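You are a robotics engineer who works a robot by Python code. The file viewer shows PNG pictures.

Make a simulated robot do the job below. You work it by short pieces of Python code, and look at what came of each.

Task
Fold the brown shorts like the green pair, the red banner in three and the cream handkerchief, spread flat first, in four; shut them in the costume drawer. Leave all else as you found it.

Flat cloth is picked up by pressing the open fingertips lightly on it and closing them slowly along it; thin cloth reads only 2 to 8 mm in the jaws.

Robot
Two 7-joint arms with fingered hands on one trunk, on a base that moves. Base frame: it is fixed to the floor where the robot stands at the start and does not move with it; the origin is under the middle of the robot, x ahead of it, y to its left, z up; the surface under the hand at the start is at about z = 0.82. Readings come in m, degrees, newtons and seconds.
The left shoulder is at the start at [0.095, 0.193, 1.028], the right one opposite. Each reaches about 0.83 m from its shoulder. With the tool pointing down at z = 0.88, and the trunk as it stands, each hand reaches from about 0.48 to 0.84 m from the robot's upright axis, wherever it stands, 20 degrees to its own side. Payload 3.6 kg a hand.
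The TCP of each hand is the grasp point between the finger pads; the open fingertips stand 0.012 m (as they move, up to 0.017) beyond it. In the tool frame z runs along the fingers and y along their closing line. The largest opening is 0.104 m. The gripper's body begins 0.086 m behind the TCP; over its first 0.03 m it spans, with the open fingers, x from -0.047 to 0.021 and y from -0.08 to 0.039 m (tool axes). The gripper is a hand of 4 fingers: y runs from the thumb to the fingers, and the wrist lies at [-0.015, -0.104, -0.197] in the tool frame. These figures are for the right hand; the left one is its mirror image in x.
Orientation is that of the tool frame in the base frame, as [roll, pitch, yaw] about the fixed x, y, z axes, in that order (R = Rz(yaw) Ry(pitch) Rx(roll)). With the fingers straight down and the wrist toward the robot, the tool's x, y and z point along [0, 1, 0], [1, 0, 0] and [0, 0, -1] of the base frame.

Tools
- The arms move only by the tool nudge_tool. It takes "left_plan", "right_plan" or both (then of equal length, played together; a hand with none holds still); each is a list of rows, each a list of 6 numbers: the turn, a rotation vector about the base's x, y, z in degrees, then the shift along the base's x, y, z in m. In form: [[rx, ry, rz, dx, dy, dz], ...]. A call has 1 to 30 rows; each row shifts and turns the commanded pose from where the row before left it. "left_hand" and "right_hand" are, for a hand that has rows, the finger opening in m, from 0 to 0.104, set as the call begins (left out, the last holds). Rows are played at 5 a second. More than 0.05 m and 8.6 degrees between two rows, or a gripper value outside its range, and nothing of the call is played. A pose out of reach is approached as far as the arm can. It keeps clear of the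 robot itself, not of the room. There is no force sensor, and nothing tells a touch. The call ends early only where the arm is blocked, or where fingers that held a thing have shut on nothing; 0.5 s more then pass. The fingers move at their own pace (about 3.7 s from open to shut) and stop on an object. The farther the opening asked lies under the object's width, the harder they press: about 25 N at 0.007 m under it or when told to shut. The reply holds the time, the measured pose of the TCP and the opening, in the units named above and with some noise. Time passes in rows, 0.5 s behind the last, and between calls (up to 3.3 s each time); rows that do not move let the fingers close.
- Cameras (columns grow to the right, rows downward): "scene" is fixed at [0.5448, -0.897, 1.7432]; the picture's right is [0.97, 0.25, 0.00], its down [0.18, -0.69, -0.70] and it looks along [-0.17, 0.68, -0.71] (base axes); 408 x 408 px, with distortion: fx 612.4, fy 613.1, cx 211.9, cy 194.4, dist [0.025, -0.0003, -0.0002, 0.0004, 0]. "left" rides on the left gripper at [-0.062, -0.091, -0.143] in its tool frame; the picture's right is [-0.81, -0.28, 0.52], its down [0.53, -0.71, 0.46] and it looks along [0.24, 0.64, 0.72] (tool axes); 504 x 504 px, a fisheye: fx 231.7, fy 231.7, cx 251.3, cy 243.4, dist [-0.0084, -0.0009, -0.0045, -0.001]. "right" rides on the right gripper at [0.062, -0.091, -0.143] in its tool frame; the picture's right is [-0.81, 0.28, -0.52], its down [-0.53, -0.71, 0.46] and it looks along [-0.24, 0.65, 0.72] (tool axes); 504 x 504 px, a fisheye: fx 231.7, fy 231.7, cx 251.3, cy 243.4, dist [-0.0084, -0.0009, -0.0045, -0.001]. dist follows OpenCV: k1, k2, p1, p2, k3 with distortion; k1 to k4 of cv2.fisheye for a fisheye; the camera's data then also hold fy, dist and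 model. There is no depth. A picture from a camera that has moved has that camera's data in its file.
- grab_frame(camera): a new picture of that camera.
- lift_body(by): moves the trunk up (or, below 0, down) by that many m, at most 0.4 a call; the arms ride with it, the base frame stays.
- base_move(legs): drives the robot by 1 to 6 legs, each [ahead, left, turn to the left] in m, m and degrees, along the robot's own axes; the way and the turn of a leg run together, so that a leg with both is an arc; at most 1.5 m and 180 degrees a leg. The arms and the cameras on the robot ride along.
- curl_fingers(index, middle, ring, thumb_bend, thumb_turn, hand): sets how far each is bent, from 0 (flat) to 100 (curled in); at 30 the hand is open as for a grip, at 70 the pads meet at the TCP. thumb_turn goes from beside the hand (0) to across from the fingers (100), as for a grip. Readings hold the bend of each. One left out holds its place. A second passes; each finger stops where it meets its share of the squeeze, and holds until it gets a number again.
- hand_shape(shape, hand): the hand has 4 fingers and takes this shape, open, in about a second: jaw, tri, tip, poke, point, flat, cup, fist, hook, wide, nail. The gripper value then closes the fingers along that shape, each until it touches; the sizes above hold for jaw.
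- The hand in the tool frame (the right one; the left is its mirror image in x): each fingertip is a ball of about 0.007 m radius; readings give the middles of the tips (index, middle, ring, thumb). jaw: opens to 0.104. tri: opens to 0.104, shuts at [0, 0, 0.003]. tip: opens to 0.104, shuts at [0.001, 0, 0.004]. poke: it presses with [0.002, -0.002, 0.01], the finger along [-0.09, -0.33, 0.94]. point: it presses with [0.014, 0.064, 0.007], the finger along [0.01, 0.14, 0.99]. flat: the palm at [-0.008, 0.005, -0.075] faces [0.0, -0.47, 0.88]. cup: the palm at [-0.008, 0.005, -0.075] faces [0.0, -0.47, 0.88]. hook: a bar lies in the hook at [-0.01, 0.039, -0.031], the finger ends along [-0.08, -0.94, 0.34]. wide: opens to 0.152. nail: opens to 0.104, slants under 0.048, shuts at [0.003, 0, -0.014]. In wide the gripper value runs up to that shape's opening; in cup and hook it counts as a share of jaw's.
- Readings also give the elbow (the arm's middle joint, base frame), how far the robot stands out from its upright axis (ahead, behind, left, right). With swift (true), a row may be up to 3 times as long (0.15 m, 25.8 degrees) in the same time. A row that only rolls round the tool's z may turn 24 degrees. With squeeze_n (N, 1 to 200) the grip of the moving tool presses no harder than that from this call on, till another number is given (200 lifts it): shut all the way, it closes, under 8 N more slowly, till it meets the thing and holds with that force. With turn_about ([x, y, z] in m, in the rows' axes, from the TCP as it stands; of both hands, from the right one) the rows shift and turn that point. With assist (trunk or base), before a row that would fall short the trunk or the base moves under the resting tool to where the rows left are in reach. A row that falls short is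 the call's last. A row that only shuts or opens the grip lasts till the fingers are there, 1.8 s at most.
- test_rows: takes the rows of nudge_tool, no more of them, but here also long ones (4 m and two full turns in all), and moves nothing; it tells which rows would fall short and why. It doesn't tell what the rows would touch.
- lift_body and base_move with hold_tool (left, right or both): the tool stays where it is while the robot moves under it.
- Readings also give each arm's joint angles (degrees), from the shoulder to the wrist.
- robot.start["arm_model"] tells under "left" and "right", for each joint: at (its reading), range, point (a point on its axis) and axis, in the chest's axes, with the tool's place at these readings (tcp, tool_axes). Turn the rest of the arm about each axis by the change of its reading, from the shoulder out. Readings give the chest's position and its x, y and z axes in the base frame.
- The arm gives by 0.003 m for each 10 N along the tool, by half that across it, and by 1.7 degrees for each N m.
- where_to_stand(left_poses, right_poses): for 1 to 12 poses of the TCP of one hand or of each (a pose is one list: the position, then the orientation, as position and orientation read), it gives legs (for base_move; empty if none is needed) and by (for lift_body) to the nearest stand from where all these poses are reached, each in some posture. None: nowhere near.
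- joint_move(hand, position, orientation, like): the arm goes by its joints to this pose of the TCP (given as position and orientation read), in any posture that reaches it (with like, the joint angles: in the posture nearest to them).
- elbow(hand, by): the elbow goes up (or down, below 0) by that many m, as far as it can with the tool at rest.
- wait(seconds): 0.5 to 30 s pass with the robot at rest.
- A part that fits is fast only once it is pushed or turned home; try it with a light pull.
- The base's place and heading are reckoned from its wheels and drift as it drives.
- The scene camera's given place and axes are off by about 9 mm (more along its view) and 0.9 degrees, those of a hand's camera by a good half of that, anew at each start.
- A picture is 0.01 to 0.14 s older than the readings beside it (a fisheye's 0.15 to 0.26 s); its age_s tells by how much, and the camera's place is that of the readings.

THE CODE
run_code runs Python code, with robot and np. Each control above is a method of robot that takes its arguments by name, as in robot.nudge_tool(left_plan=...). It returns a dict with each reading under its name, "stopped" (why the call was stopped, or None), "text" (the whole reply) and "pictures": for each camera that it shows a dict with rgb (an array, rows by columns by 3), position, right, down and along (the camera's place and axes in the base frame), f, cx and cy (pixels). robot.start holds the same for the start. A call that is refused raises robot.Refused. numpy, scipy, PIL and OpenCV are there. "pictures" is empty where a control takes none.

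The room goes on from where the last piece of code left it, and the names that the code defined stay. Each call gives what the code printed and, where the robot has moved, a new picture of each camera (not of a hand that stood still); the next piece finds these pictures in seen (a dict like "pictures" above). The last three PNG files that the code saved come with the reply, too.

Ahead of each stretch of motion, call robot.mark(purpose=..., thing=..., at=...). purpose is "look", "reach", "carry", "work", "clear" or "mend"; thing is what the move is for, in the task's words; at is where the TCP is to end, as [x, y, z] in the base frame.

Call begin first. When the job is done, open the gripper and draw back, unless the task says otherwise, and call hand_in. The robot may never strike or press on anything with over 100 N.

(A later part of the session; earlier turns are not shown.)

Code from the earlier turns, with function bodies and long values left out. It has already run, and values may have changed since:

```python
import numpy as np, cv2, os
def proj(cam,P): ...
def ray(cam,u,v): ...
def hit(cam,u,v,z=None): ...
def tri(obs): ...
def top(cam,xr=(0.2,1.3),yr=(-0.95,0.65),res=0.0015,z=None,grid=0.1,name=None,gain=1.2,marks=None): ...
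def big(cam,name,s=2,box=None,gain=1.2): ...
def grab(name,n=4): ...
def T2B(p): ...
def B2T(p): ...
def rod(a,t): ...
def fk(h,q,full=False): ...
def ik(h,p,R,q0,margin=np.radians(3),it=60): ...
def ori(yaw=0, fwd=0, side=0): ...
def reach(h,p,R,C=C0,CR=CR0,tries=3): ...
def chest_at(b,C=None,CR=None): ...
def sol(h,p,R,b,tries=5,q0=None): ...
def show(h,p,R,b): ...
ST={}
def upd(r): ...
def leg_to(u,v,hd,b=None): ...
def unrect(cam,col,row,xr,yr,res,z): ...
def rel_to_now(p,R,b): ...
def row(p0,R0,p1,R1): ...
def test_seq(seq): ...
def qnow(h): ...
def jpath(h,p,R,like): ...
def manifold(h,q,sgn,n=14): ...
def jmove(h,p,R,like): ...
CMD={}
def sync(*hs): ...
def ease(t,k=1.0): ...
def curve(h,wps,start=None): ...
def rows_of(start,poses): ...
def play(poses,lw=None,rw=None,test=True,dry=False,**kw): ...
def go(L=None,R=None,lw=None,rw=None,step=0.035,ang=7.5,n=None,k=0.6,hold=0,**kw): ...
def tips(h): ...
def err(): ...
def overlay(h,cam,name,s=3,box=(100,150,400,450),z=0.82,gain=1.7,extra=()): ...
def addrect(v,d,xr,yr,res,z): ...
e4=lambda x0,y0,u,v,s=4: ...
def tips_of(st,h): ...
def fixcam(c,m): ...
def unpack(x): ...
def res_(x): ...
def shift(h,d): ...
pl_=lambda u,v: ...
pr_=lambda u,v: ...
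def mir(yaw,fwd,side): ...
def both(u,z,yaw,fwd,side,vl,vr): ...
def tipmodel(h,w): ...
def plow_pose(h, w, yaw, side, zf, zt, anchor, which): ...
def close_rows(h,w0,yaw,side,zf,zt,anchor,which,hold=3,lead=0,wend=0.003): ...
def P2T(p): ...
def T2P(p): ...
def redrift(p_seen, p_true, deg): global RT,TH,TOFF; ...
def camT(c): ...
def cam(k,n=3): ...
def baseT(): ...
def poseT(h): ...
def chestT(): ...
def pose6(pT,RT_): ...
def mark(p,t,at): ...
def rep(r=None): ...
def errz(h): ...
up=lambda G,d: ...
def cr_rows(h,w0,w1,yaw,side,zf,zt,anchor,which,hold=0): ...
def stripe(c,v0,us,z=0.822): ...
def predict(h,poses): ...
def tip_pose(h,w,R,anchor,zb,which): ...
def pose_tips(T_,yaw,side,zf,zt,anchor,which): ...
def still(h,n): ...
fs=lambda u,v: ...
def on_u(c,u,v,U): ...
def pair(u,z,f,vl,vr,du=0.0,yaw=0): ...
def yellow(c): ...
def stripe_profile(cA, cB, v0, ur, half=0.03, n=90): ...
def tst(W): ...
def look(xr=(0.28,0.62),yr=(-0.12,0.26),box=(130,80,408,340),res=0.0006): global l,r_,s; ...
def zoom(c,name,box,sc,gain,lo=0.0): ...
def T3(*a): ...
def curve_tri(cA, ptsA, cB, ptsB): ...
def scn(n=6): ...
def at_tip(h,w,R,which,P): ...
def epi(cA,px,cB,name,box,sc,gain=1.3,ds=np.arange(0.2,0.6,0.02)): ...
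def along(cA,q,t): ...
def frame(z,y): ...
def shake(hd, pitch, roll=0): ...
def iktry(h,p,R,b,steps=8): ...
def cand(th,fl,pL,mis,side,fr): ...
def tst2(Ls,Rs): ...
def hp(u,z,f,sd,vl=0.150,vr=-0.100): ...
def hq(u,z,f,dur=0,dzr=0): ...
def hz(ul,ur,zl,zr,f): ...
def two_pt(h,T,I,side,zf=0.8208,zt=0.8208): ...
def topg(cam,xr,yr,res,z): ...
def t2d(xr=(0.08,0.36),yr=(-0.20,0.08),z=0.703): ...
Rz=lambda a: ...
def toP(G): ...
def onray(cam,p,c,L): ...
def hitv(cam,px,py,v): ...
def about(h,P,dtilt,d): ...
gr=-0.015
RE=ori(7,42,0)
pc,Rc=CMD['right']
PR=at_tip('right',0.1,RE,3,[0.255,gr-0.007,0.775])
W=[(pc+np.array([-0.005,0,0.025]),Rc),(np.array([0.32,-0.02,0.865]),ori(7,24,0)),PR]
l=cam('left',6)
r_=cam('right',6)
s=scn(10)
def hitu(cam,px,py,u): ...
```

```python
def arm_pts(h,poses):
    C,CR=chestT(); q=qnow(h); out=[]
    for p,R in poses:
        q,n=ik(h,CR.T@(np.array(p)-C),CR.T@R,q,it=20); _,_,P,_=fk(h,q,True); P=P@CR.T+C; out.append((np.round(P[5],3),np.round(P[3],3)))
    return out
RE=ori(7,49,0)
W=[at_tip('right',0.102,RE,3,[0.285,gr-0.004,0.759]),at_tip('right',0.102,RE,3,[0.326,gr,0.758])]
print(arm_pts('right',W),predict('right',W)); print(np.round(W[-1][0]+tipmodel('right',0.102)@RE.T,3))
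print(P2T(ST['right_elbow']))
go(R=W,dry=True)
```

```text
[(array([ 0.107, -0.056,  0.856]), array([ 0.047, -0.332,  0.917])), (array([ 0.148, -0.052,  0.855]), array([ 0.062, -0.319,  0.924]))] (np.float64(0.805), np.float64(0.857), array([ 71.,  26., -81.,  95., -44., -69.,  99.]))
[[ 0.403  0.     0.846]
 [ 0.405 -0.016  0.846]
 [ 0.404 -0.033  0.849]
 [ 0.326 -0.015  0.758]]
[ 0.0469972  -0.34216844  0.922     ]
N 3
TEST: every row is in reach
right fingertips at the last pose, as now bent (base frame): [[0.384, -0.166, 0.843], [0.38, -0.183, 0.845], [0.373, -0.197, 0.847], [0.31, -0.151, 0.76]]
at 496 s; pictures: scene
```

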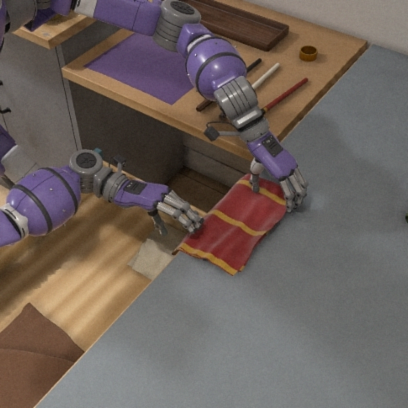

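```python
r=go(R=W,rw=0.104,step=0.012,hold=1); err(); print(np.round(tips('right'),3))
l=cam('left',4); r_=cam('right',5); s=scn(8)
zoom(s,'s.png',(140,200,240,290),10,1.4,10)
overlay('right',r_,'b.png',s=4,box=(80,190,330,420),z=None,gain=2.2)
zoom(l,'a.png',(330,200,504,420),5,1.8,0)
```

```text
left err [-0.2 -0.7  1.2] rot [ 0.   0.3 -0.3] w 0.0758 bend [41.0, 41.0, 41.0, 41.0, 99.0] tipz [0.8278 0.8287 0.833  0.8225]
right err [-0.6 -0.5 -0.5] rot [ 0.2  0.1 -0.2] w 0.0987 bend [30.0, 30.0, 30.0, 34.0, 97.0] tipz [0.8386 0.8389 0.842  0.7512]
[[ 0.401 -0.     0.846]
 [ 0.404 -0.017  0.846]
 [ 0.403 -0.034  0.849]
 [ 0.324 -0.015  0.758]]
at 499 s; pictures: scene, right, s.png, b.png, a.png
```

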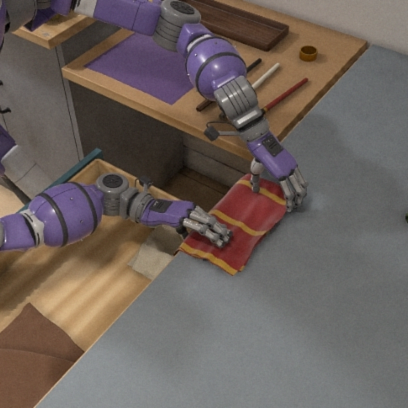

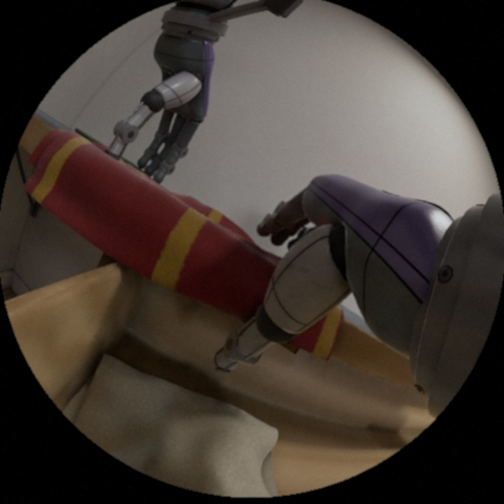

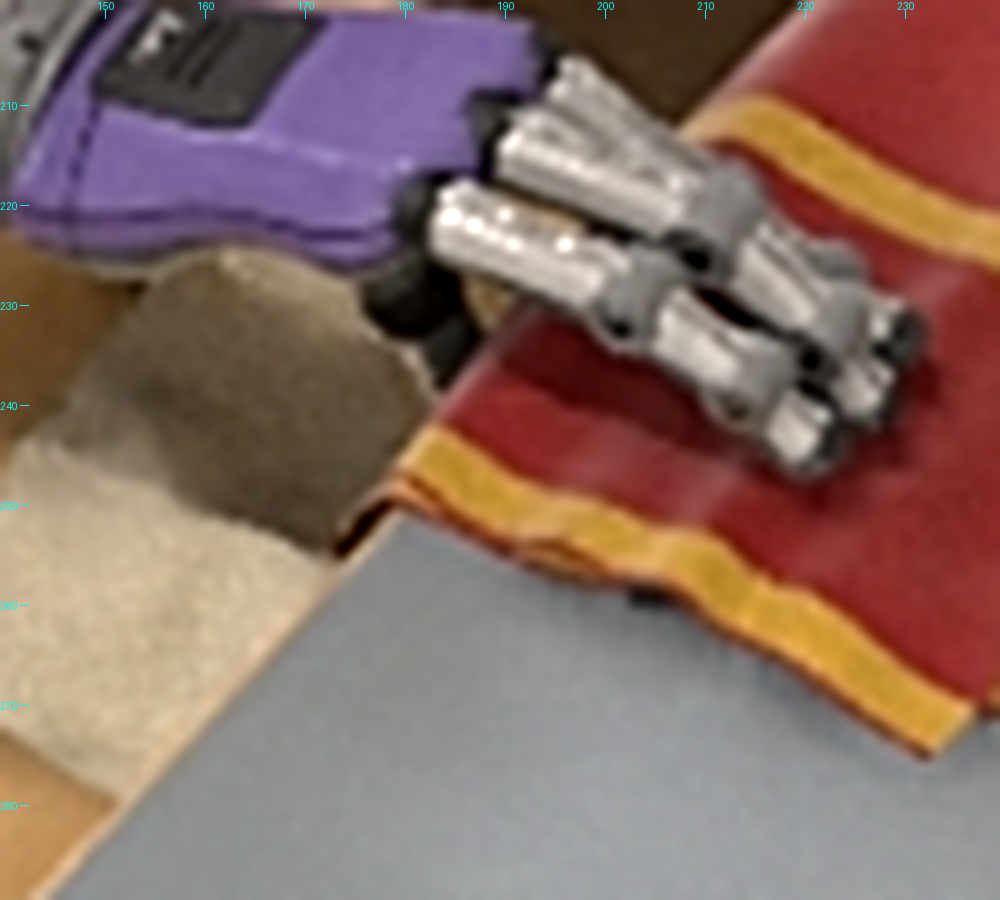

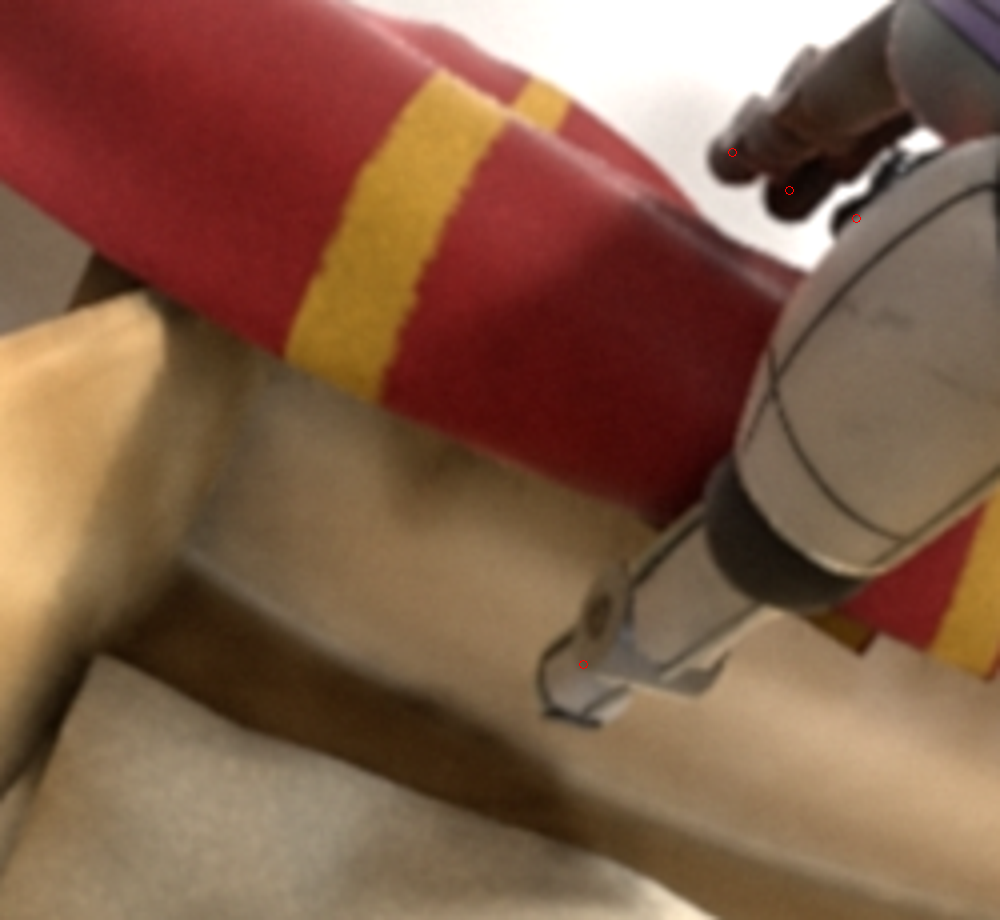

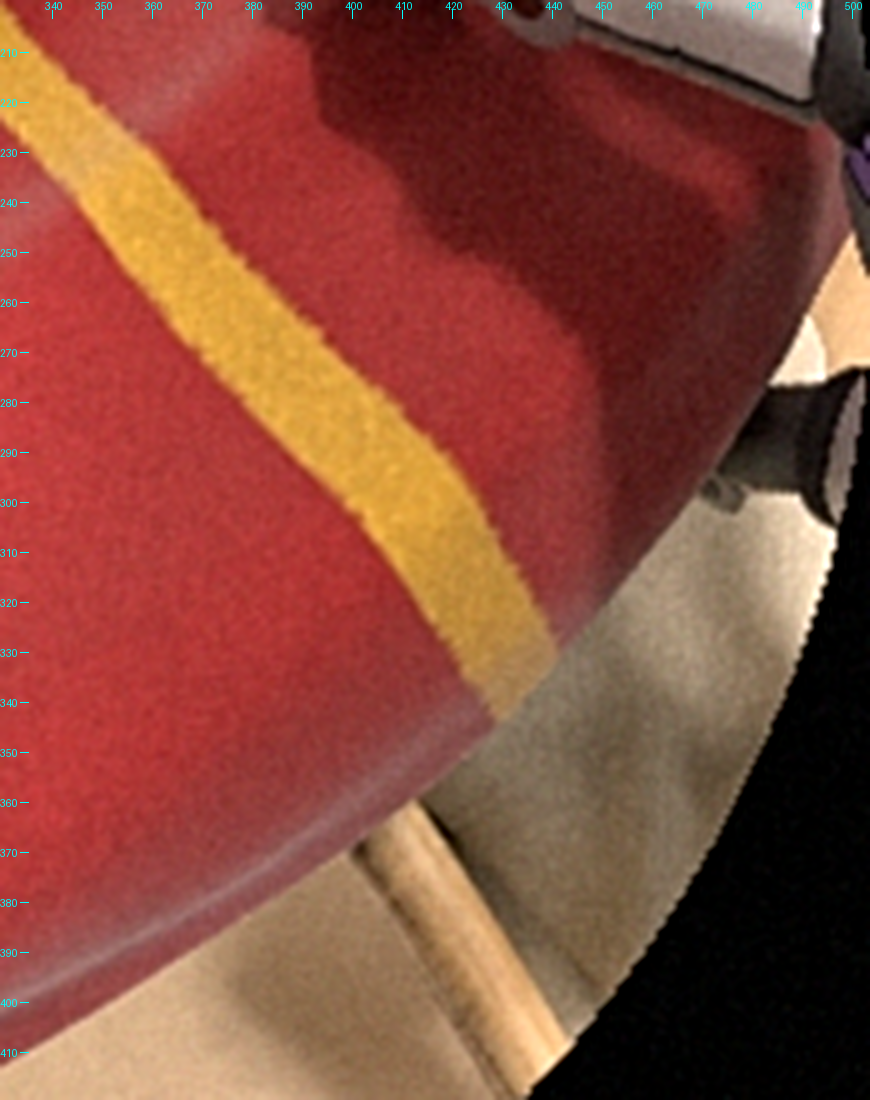

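```python
def hook(h,yaw,v,Lf,th0,th1,s_,w0,t0,t1,n_arc=10,N=20,O=(0.333,0.824)):
    ps=[]
    for i in range(N):
        f=min(1,(i+1)/n_arc); th=np.radians(th0+(th1-th0)*f); w=max(0.0,w0-0.0056*(i+1)); tilt=t0+(t1-t0)*min(1,(i+1)/(N-4))
        ph=np.radians(90-tilt-30*(1-w/0.1))
        C=np.array(O)+Lf*np.array([-np.cos(th),-np.sin(th)])
        t=C-s_*np.array([-np.cos(ph),np.sin(ph)])-0.008*np.array([np.sin(ph),np.cos(ph)])
        ps.append(at_tip(h,w,ori(yaw,tilt,0),3,[t[0],v,t[1]]))
        if i%3==0 or i==N-1: print(i,round(w,3),np.round(t,3),np.round((ps[-1][0]+tipmodel(h,w)@ps[-1][1].T)[1],3))
    return ps
ps=hook('right',7,gr,0.044,63,-17,0.028,0.1,49,44)
mark('reach','red banner',ps[-1][0])
r=play({'right':ps},rw=0.0); err(); print(np.round(tips('right'),3))
l=cam('left',4); r_=cam('right',5); s=scn(8)
zoom(s,'s.png',(140,170,270,290),8,1.4,10)
big(r_,'b.png',3,box=(0,100,360,420),gain=2.2)
zoom(l,'a.png',(200,180,504,460),4,1.8,0)
```

```text
0 0.094 [0.324 0.764] [ 0.398 -0.017  0.845]
3 0.078 [0.313 0.779] [ 0.378 -0.018  0.846]
6 0.061 [0.309 0.797] [ 0.363 -0.019  0.852]
9 0.044 [0.312 0.817] [ 0.355 -0.021  0.859]
12 0.027 [0.313 0.818] [ 0.345 -0.022  0.848]
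15 0.01 [0.315 0.82 ] [ 0.335 -0.024  0.837]
18 0.0 [0.316 0.821] [ 0.329 -0.024  0.831]
19 0.0 [0.316 0.821] [ 0.329 -0.024  0.831]
left err [-0.4 -0.6  1.1] rot [ 0.   0.3 -0.2] w 0.0747 bend [41.0, 41.0, 41.0, 42.0, 99.0] tipz [0.8277 0.8286 0.8329 0.8217]
right err [-1.  -0.8 -0.2] rot [ 0.  -0.1 -0.1] w 0.019 bend [33.0, 71.0, 72.0, 72.0, 100.0] tipz [0.8577 0.8189 0.8212 0.8118]
[[ 0.36  -0.005  0.865]
 [ 0.324 -0.027  0.826]
 [ 0.321 -0.042  0.828]
 [ 0.315 -0.016  0.819]]
at 505 s; pictures: scene, right, s.png, b.png, a.png
```

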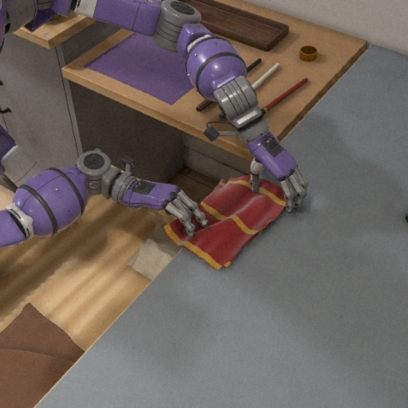

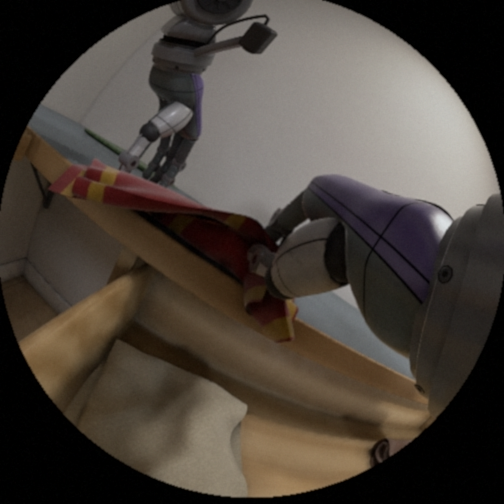

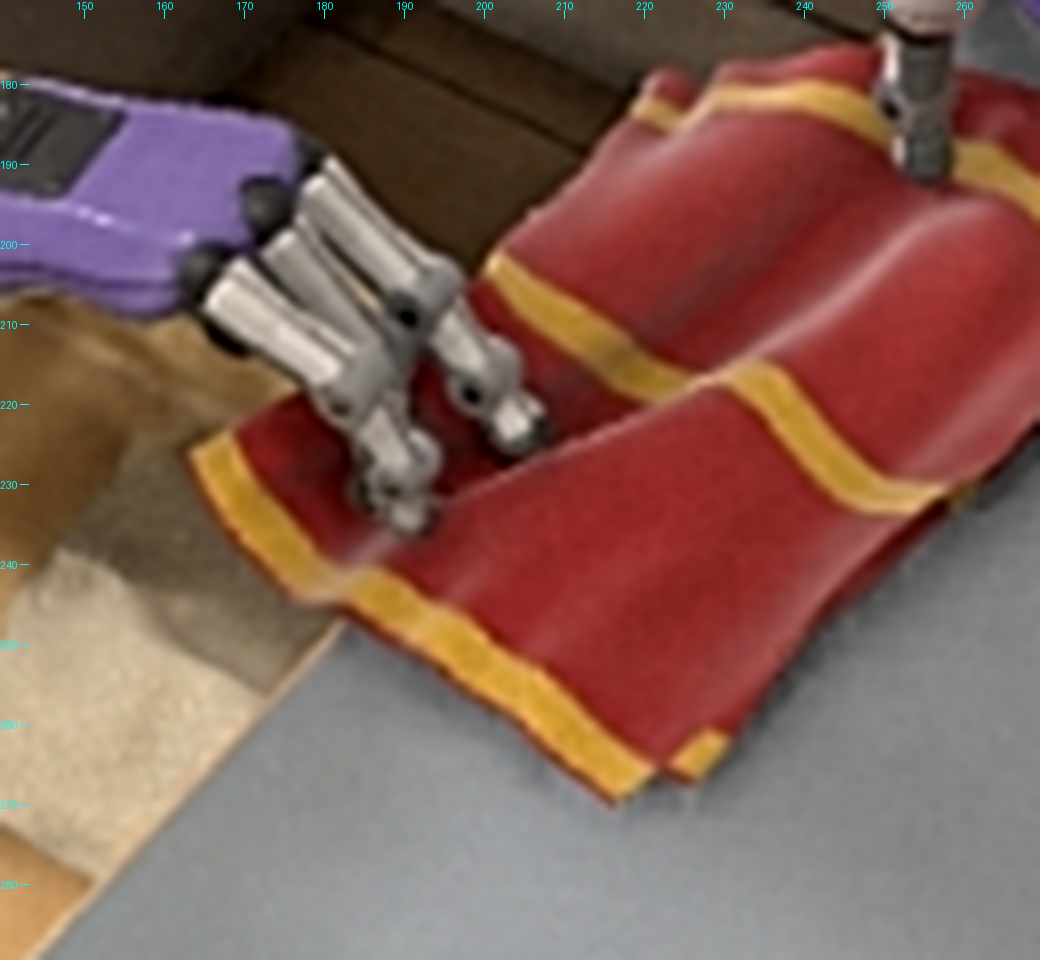

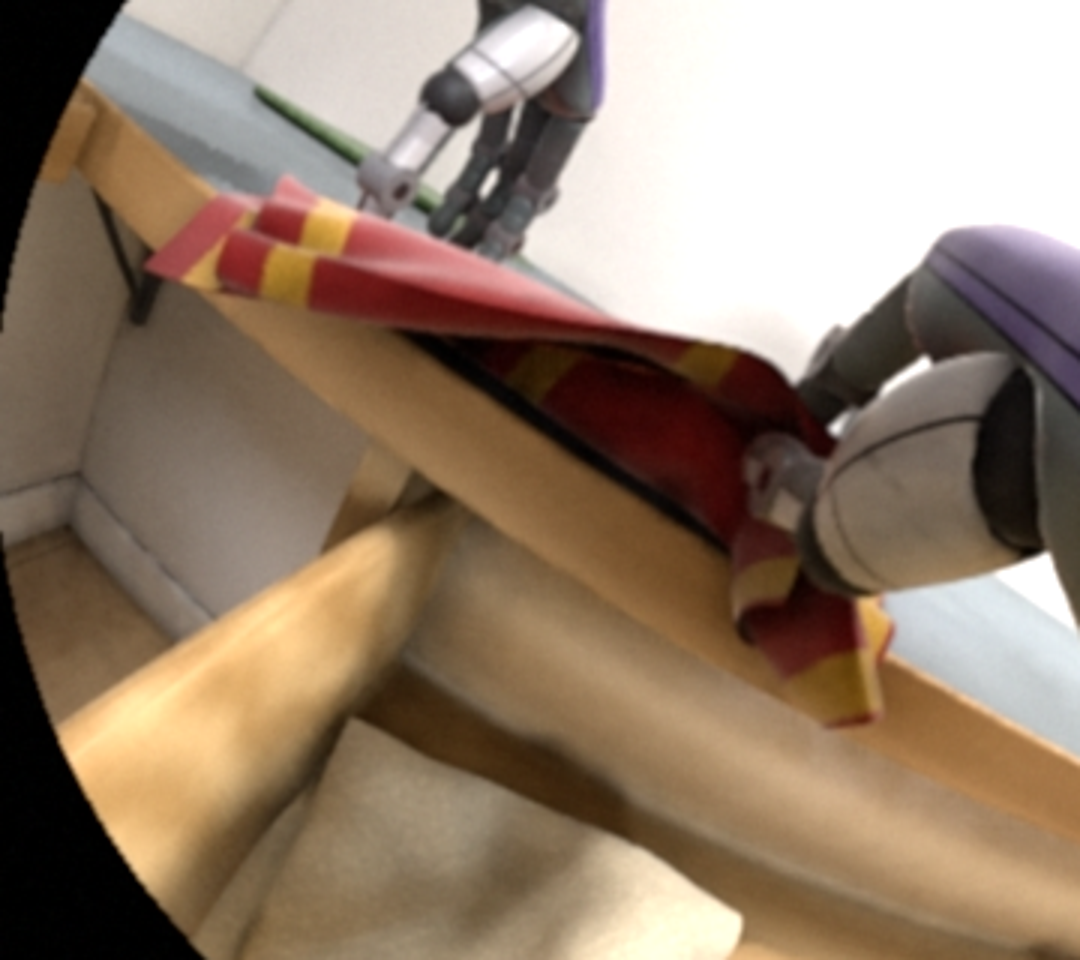

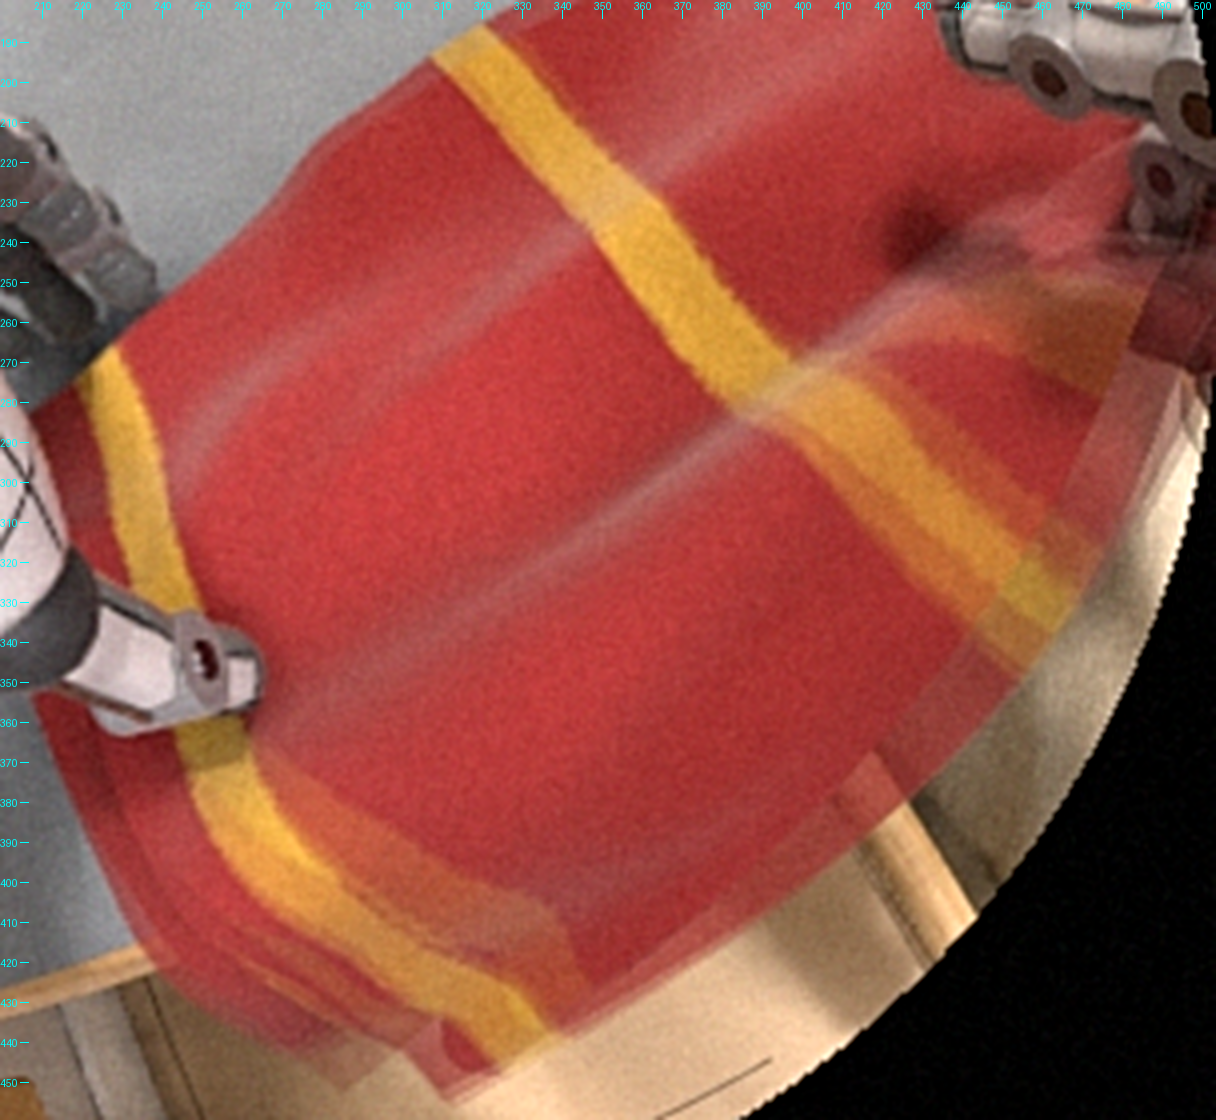

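```python
r=upd(robot.wait(seconds=0.5)); err(); print(np.round(tips('right'),3))
l=cam('left',3); r_=cam('right',3); s=scn(5)
zoom(s,'s.png',(140,160,290,290),7,1.4,10)
big(r_,'b.png',3,box=(0,100,360,420),gain=2.2)
zoom(l,'a.png',(200,130,504,480),3,1.8,0)
```

```text
left err [-0.3 -0.9  1.1] rot [ 0.   0.3 -0.2] w 0.0746 bend [41.0, 41.0, 41.0, 42.0, 99.0] tipz [0.8277 0.8286 0.8329 0.8217]
right err [-0.7 -0.7 -0.5] rot [-0.   0.  -0.1] w 0.0181 bend [46.0, 73.0, 59.0, 79.0, 100.0] tipz [0.8411 0.8168 0.8375 0.8417]
[[ 0.348 -0.007  0.848]
 [ 0.317 -0.026  0.824]
 [ 0.338 -0.041  0.845]
 [ 0.326 -0.006  0.849]]
at 505 s; pictures: scene, s.png, b.png, a.png
```

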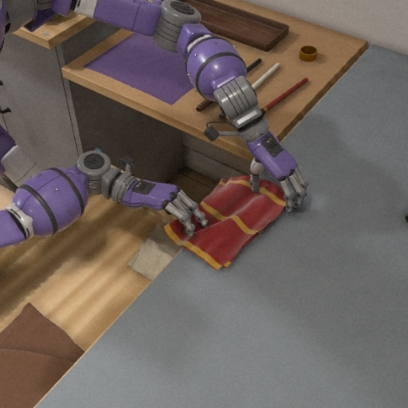

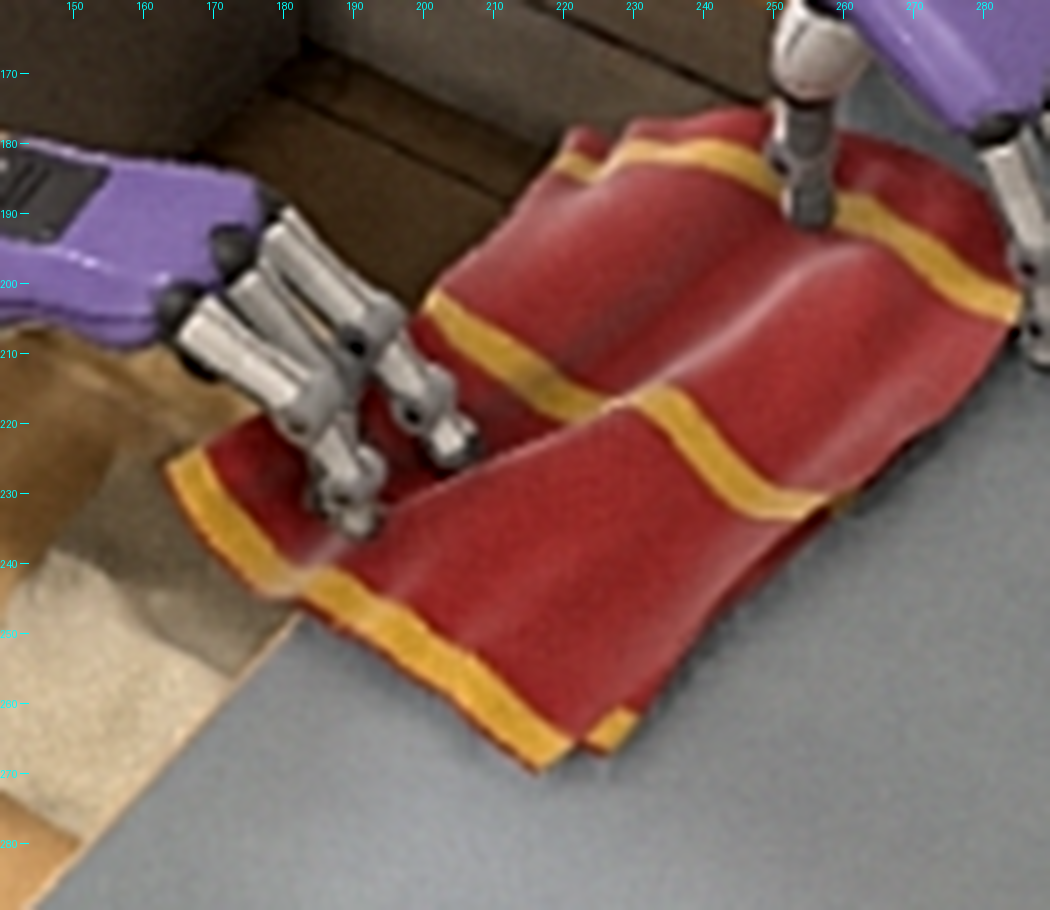

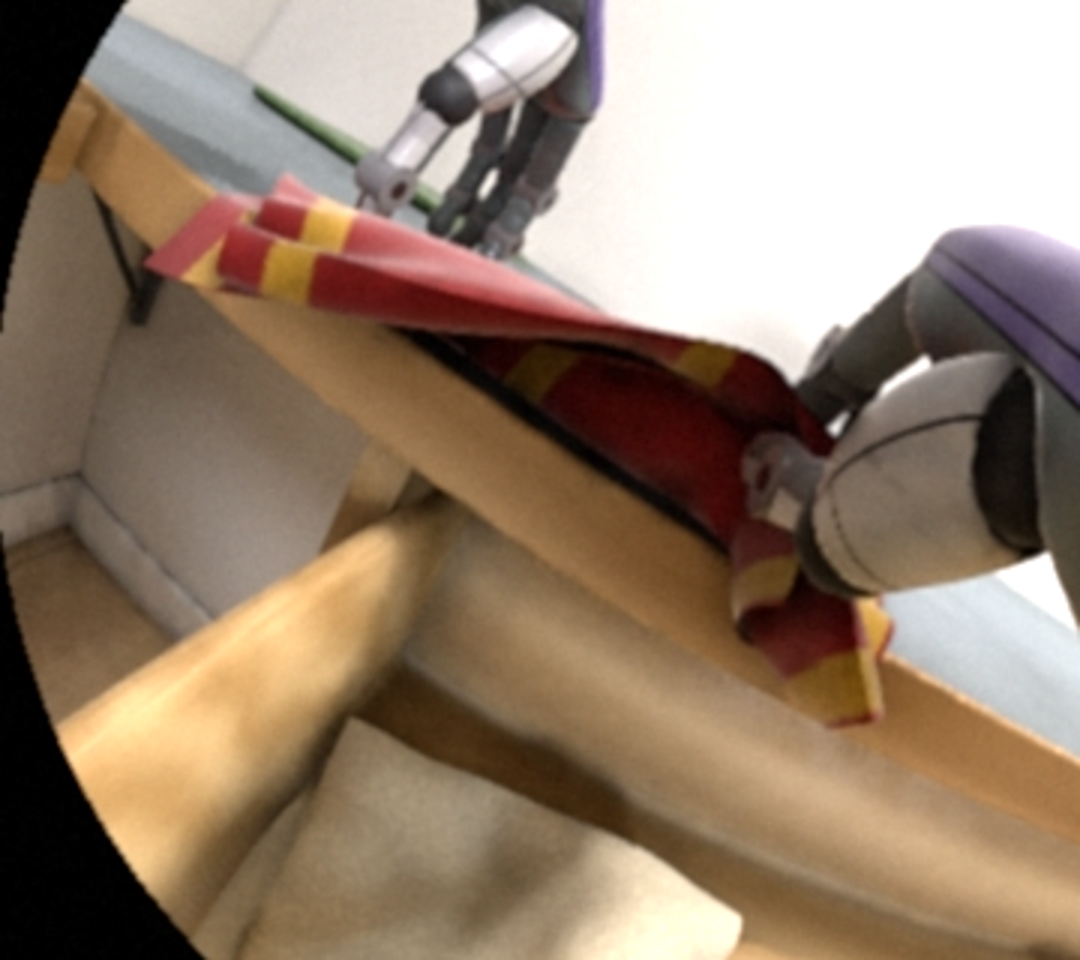

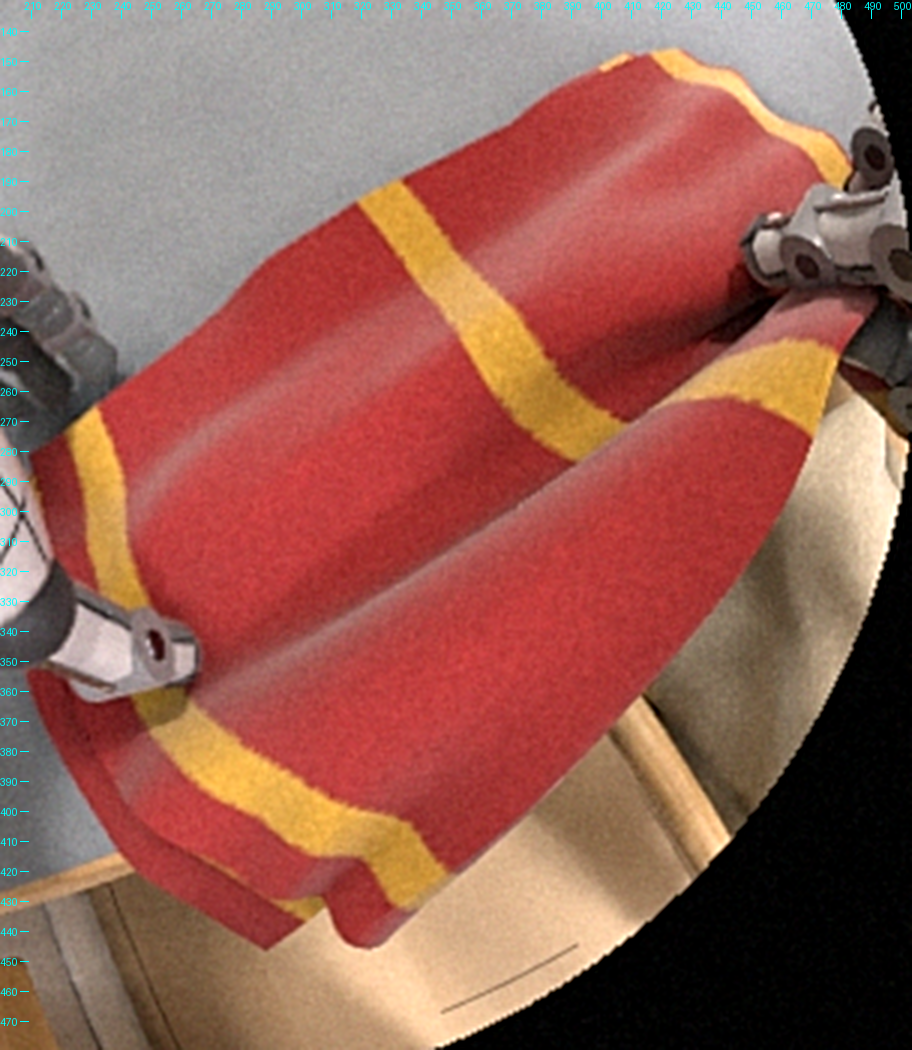

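```python
Rn=ori(7,44,0)
pc=CMD['right'][0].copy(); pn,_=at_tip('right',0.03,Rn,3,[0.321,-0.014,0.833]); print(pc,pn)
mark('mend','red banner',pn)
ps=[(pc+(pn-pc)*min(1,(i+1)/5),Rn) for i in range(7)]
r=play({'right':ps},rw=0.03); err(); print(np.round(tips('right'),3))
l=cam('left',3); r_=cam('right',3); s=scn(5)
zoom(s,'s.png',(140,160,290,290),7,1.4,10)
big(r_,'b.png',3,box=(0,100,360,420),gain=2.2)
zoom(l,'a.png',(200,130,504,480),3,1.8,0)
```

```text
[ 0.3192762  -0.01455265  0.8291717 ] [ 0.33535305 -0.01223767  0.85113516]
left err [-0.2 -0.7  1.5] rot [ 0.   0.3 -0.2] w 0.0787 bend [41.0, 41.0, 41.0, 39.0, 99.0] tipz [0.8281 0.829  0.8333 0.8211]
right err [-0.7 -0.8 -0.3] rot [-0.   0.  -0.1] w 0.0323 bend [59.0, 59.0, 59.0, 57.0, 100.0] tipz [0.8561 0.8568 0.8596 0.8258]
[[ 0.352 -0.005  0.863]
 [ 0.354 -0.022  0.864]
 [ 0.354 -0.039  0.867]
 [ 0.32  -0.015  0.833]]
at 507 s; pictures: scene, right, left, s.png, b.png, a.png
```

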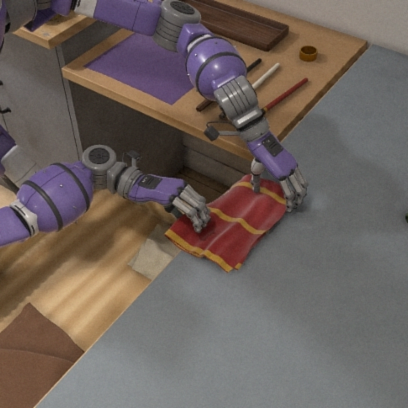

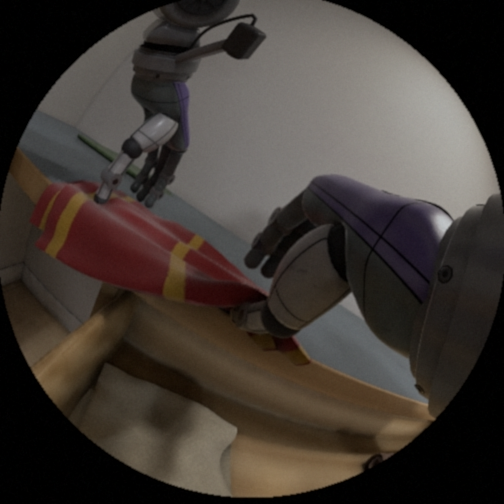

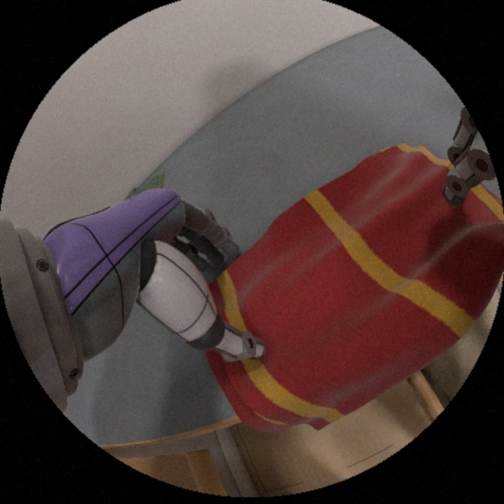

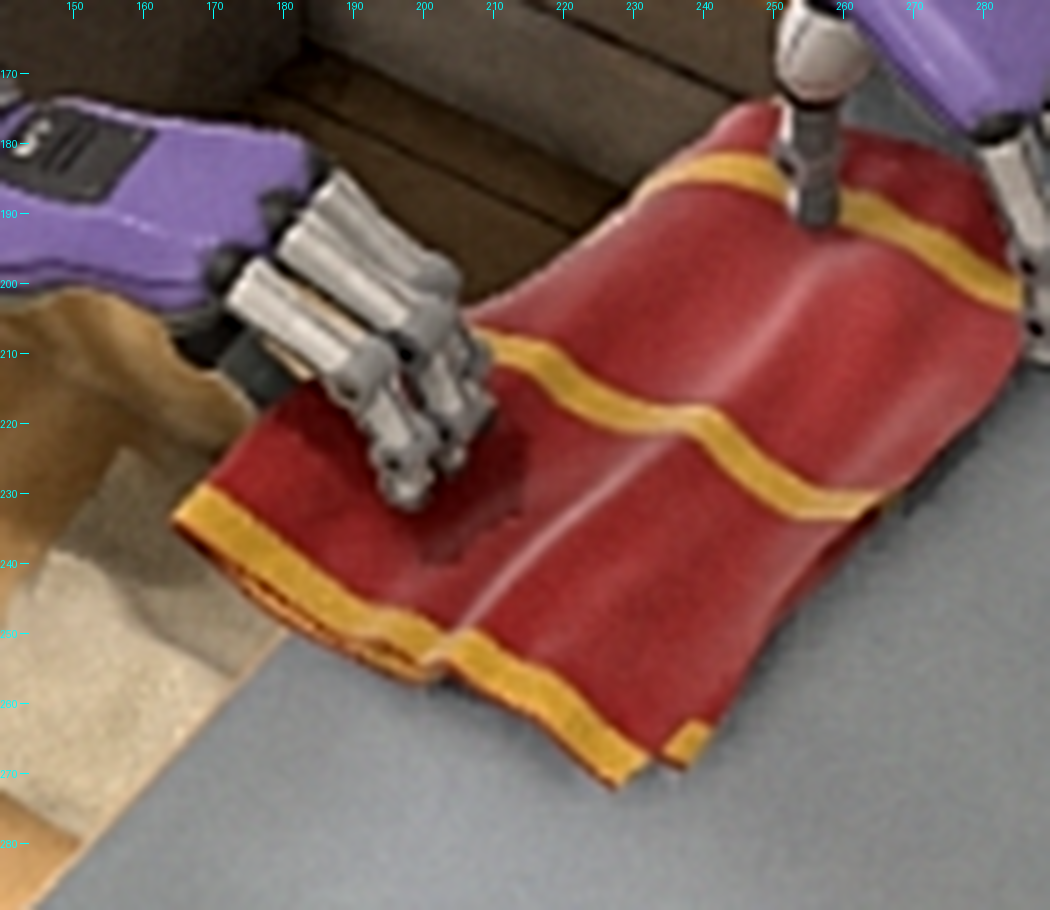

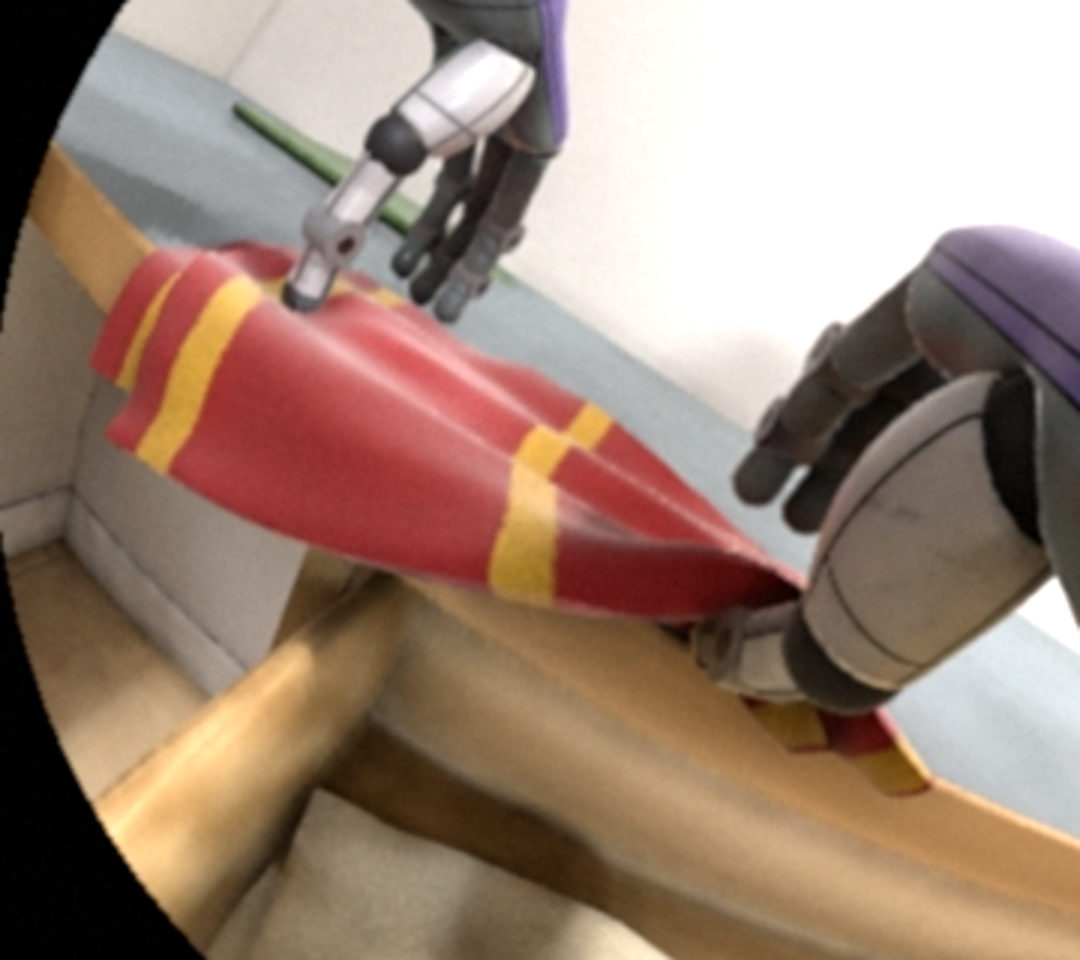

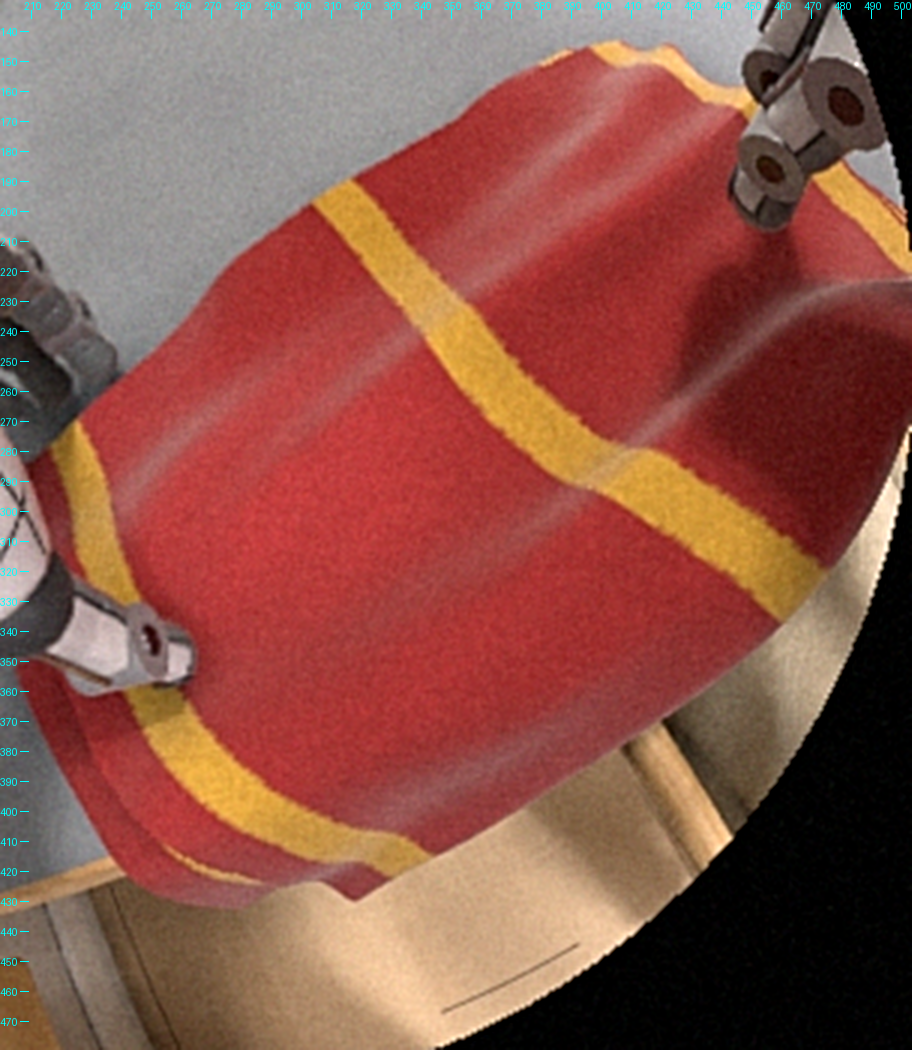

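```python
ps=[at_tip('right',max(0,0.03-0.0056*(i+1)),Rn,3,[0.319,-0.014,0.833]) for i in range(7)]
r=play({'right':ps},rw=0.0); err(); print(np.round(tips('right'),3))
l=cam('left',3); r_=cam('right',3); s=scn(5)
zoom(s,'s.png',(140,160,290,290),7,1.4,10)
big(r_,'b.png',3,box=(0,100,360,420),gain=2.2)
zoom(l,'a.png',(200,130,504,480),3,1.8,0)
```

```text
left err [-0.2 -0.1  1.1] rot [ 0.   0.3 -0.3] w 0.0755 bend [41.0, 41.0, 41.0, 41.0, 99.0] tipz [0.8277 0.8286 0.8329 0.8224]
right err [-0.7 -0.9 -0.2] rot [-0.  -0.  -0.2] w 0.0 bend [67.0, 70.0, 72.0, 70.0, 100.0] tipz [0.8343 0.8328 0.8341 0.8242]
[[ 0.329 -0.007  0.841]
 [ 0.329 -0.023  0.84 ]
 [ 0.326 -0.042  0.841]
 [ 0.317 -0.015  0.831]]
at 509 s; pictures: scene, right, s.png, b.png, a.png
```

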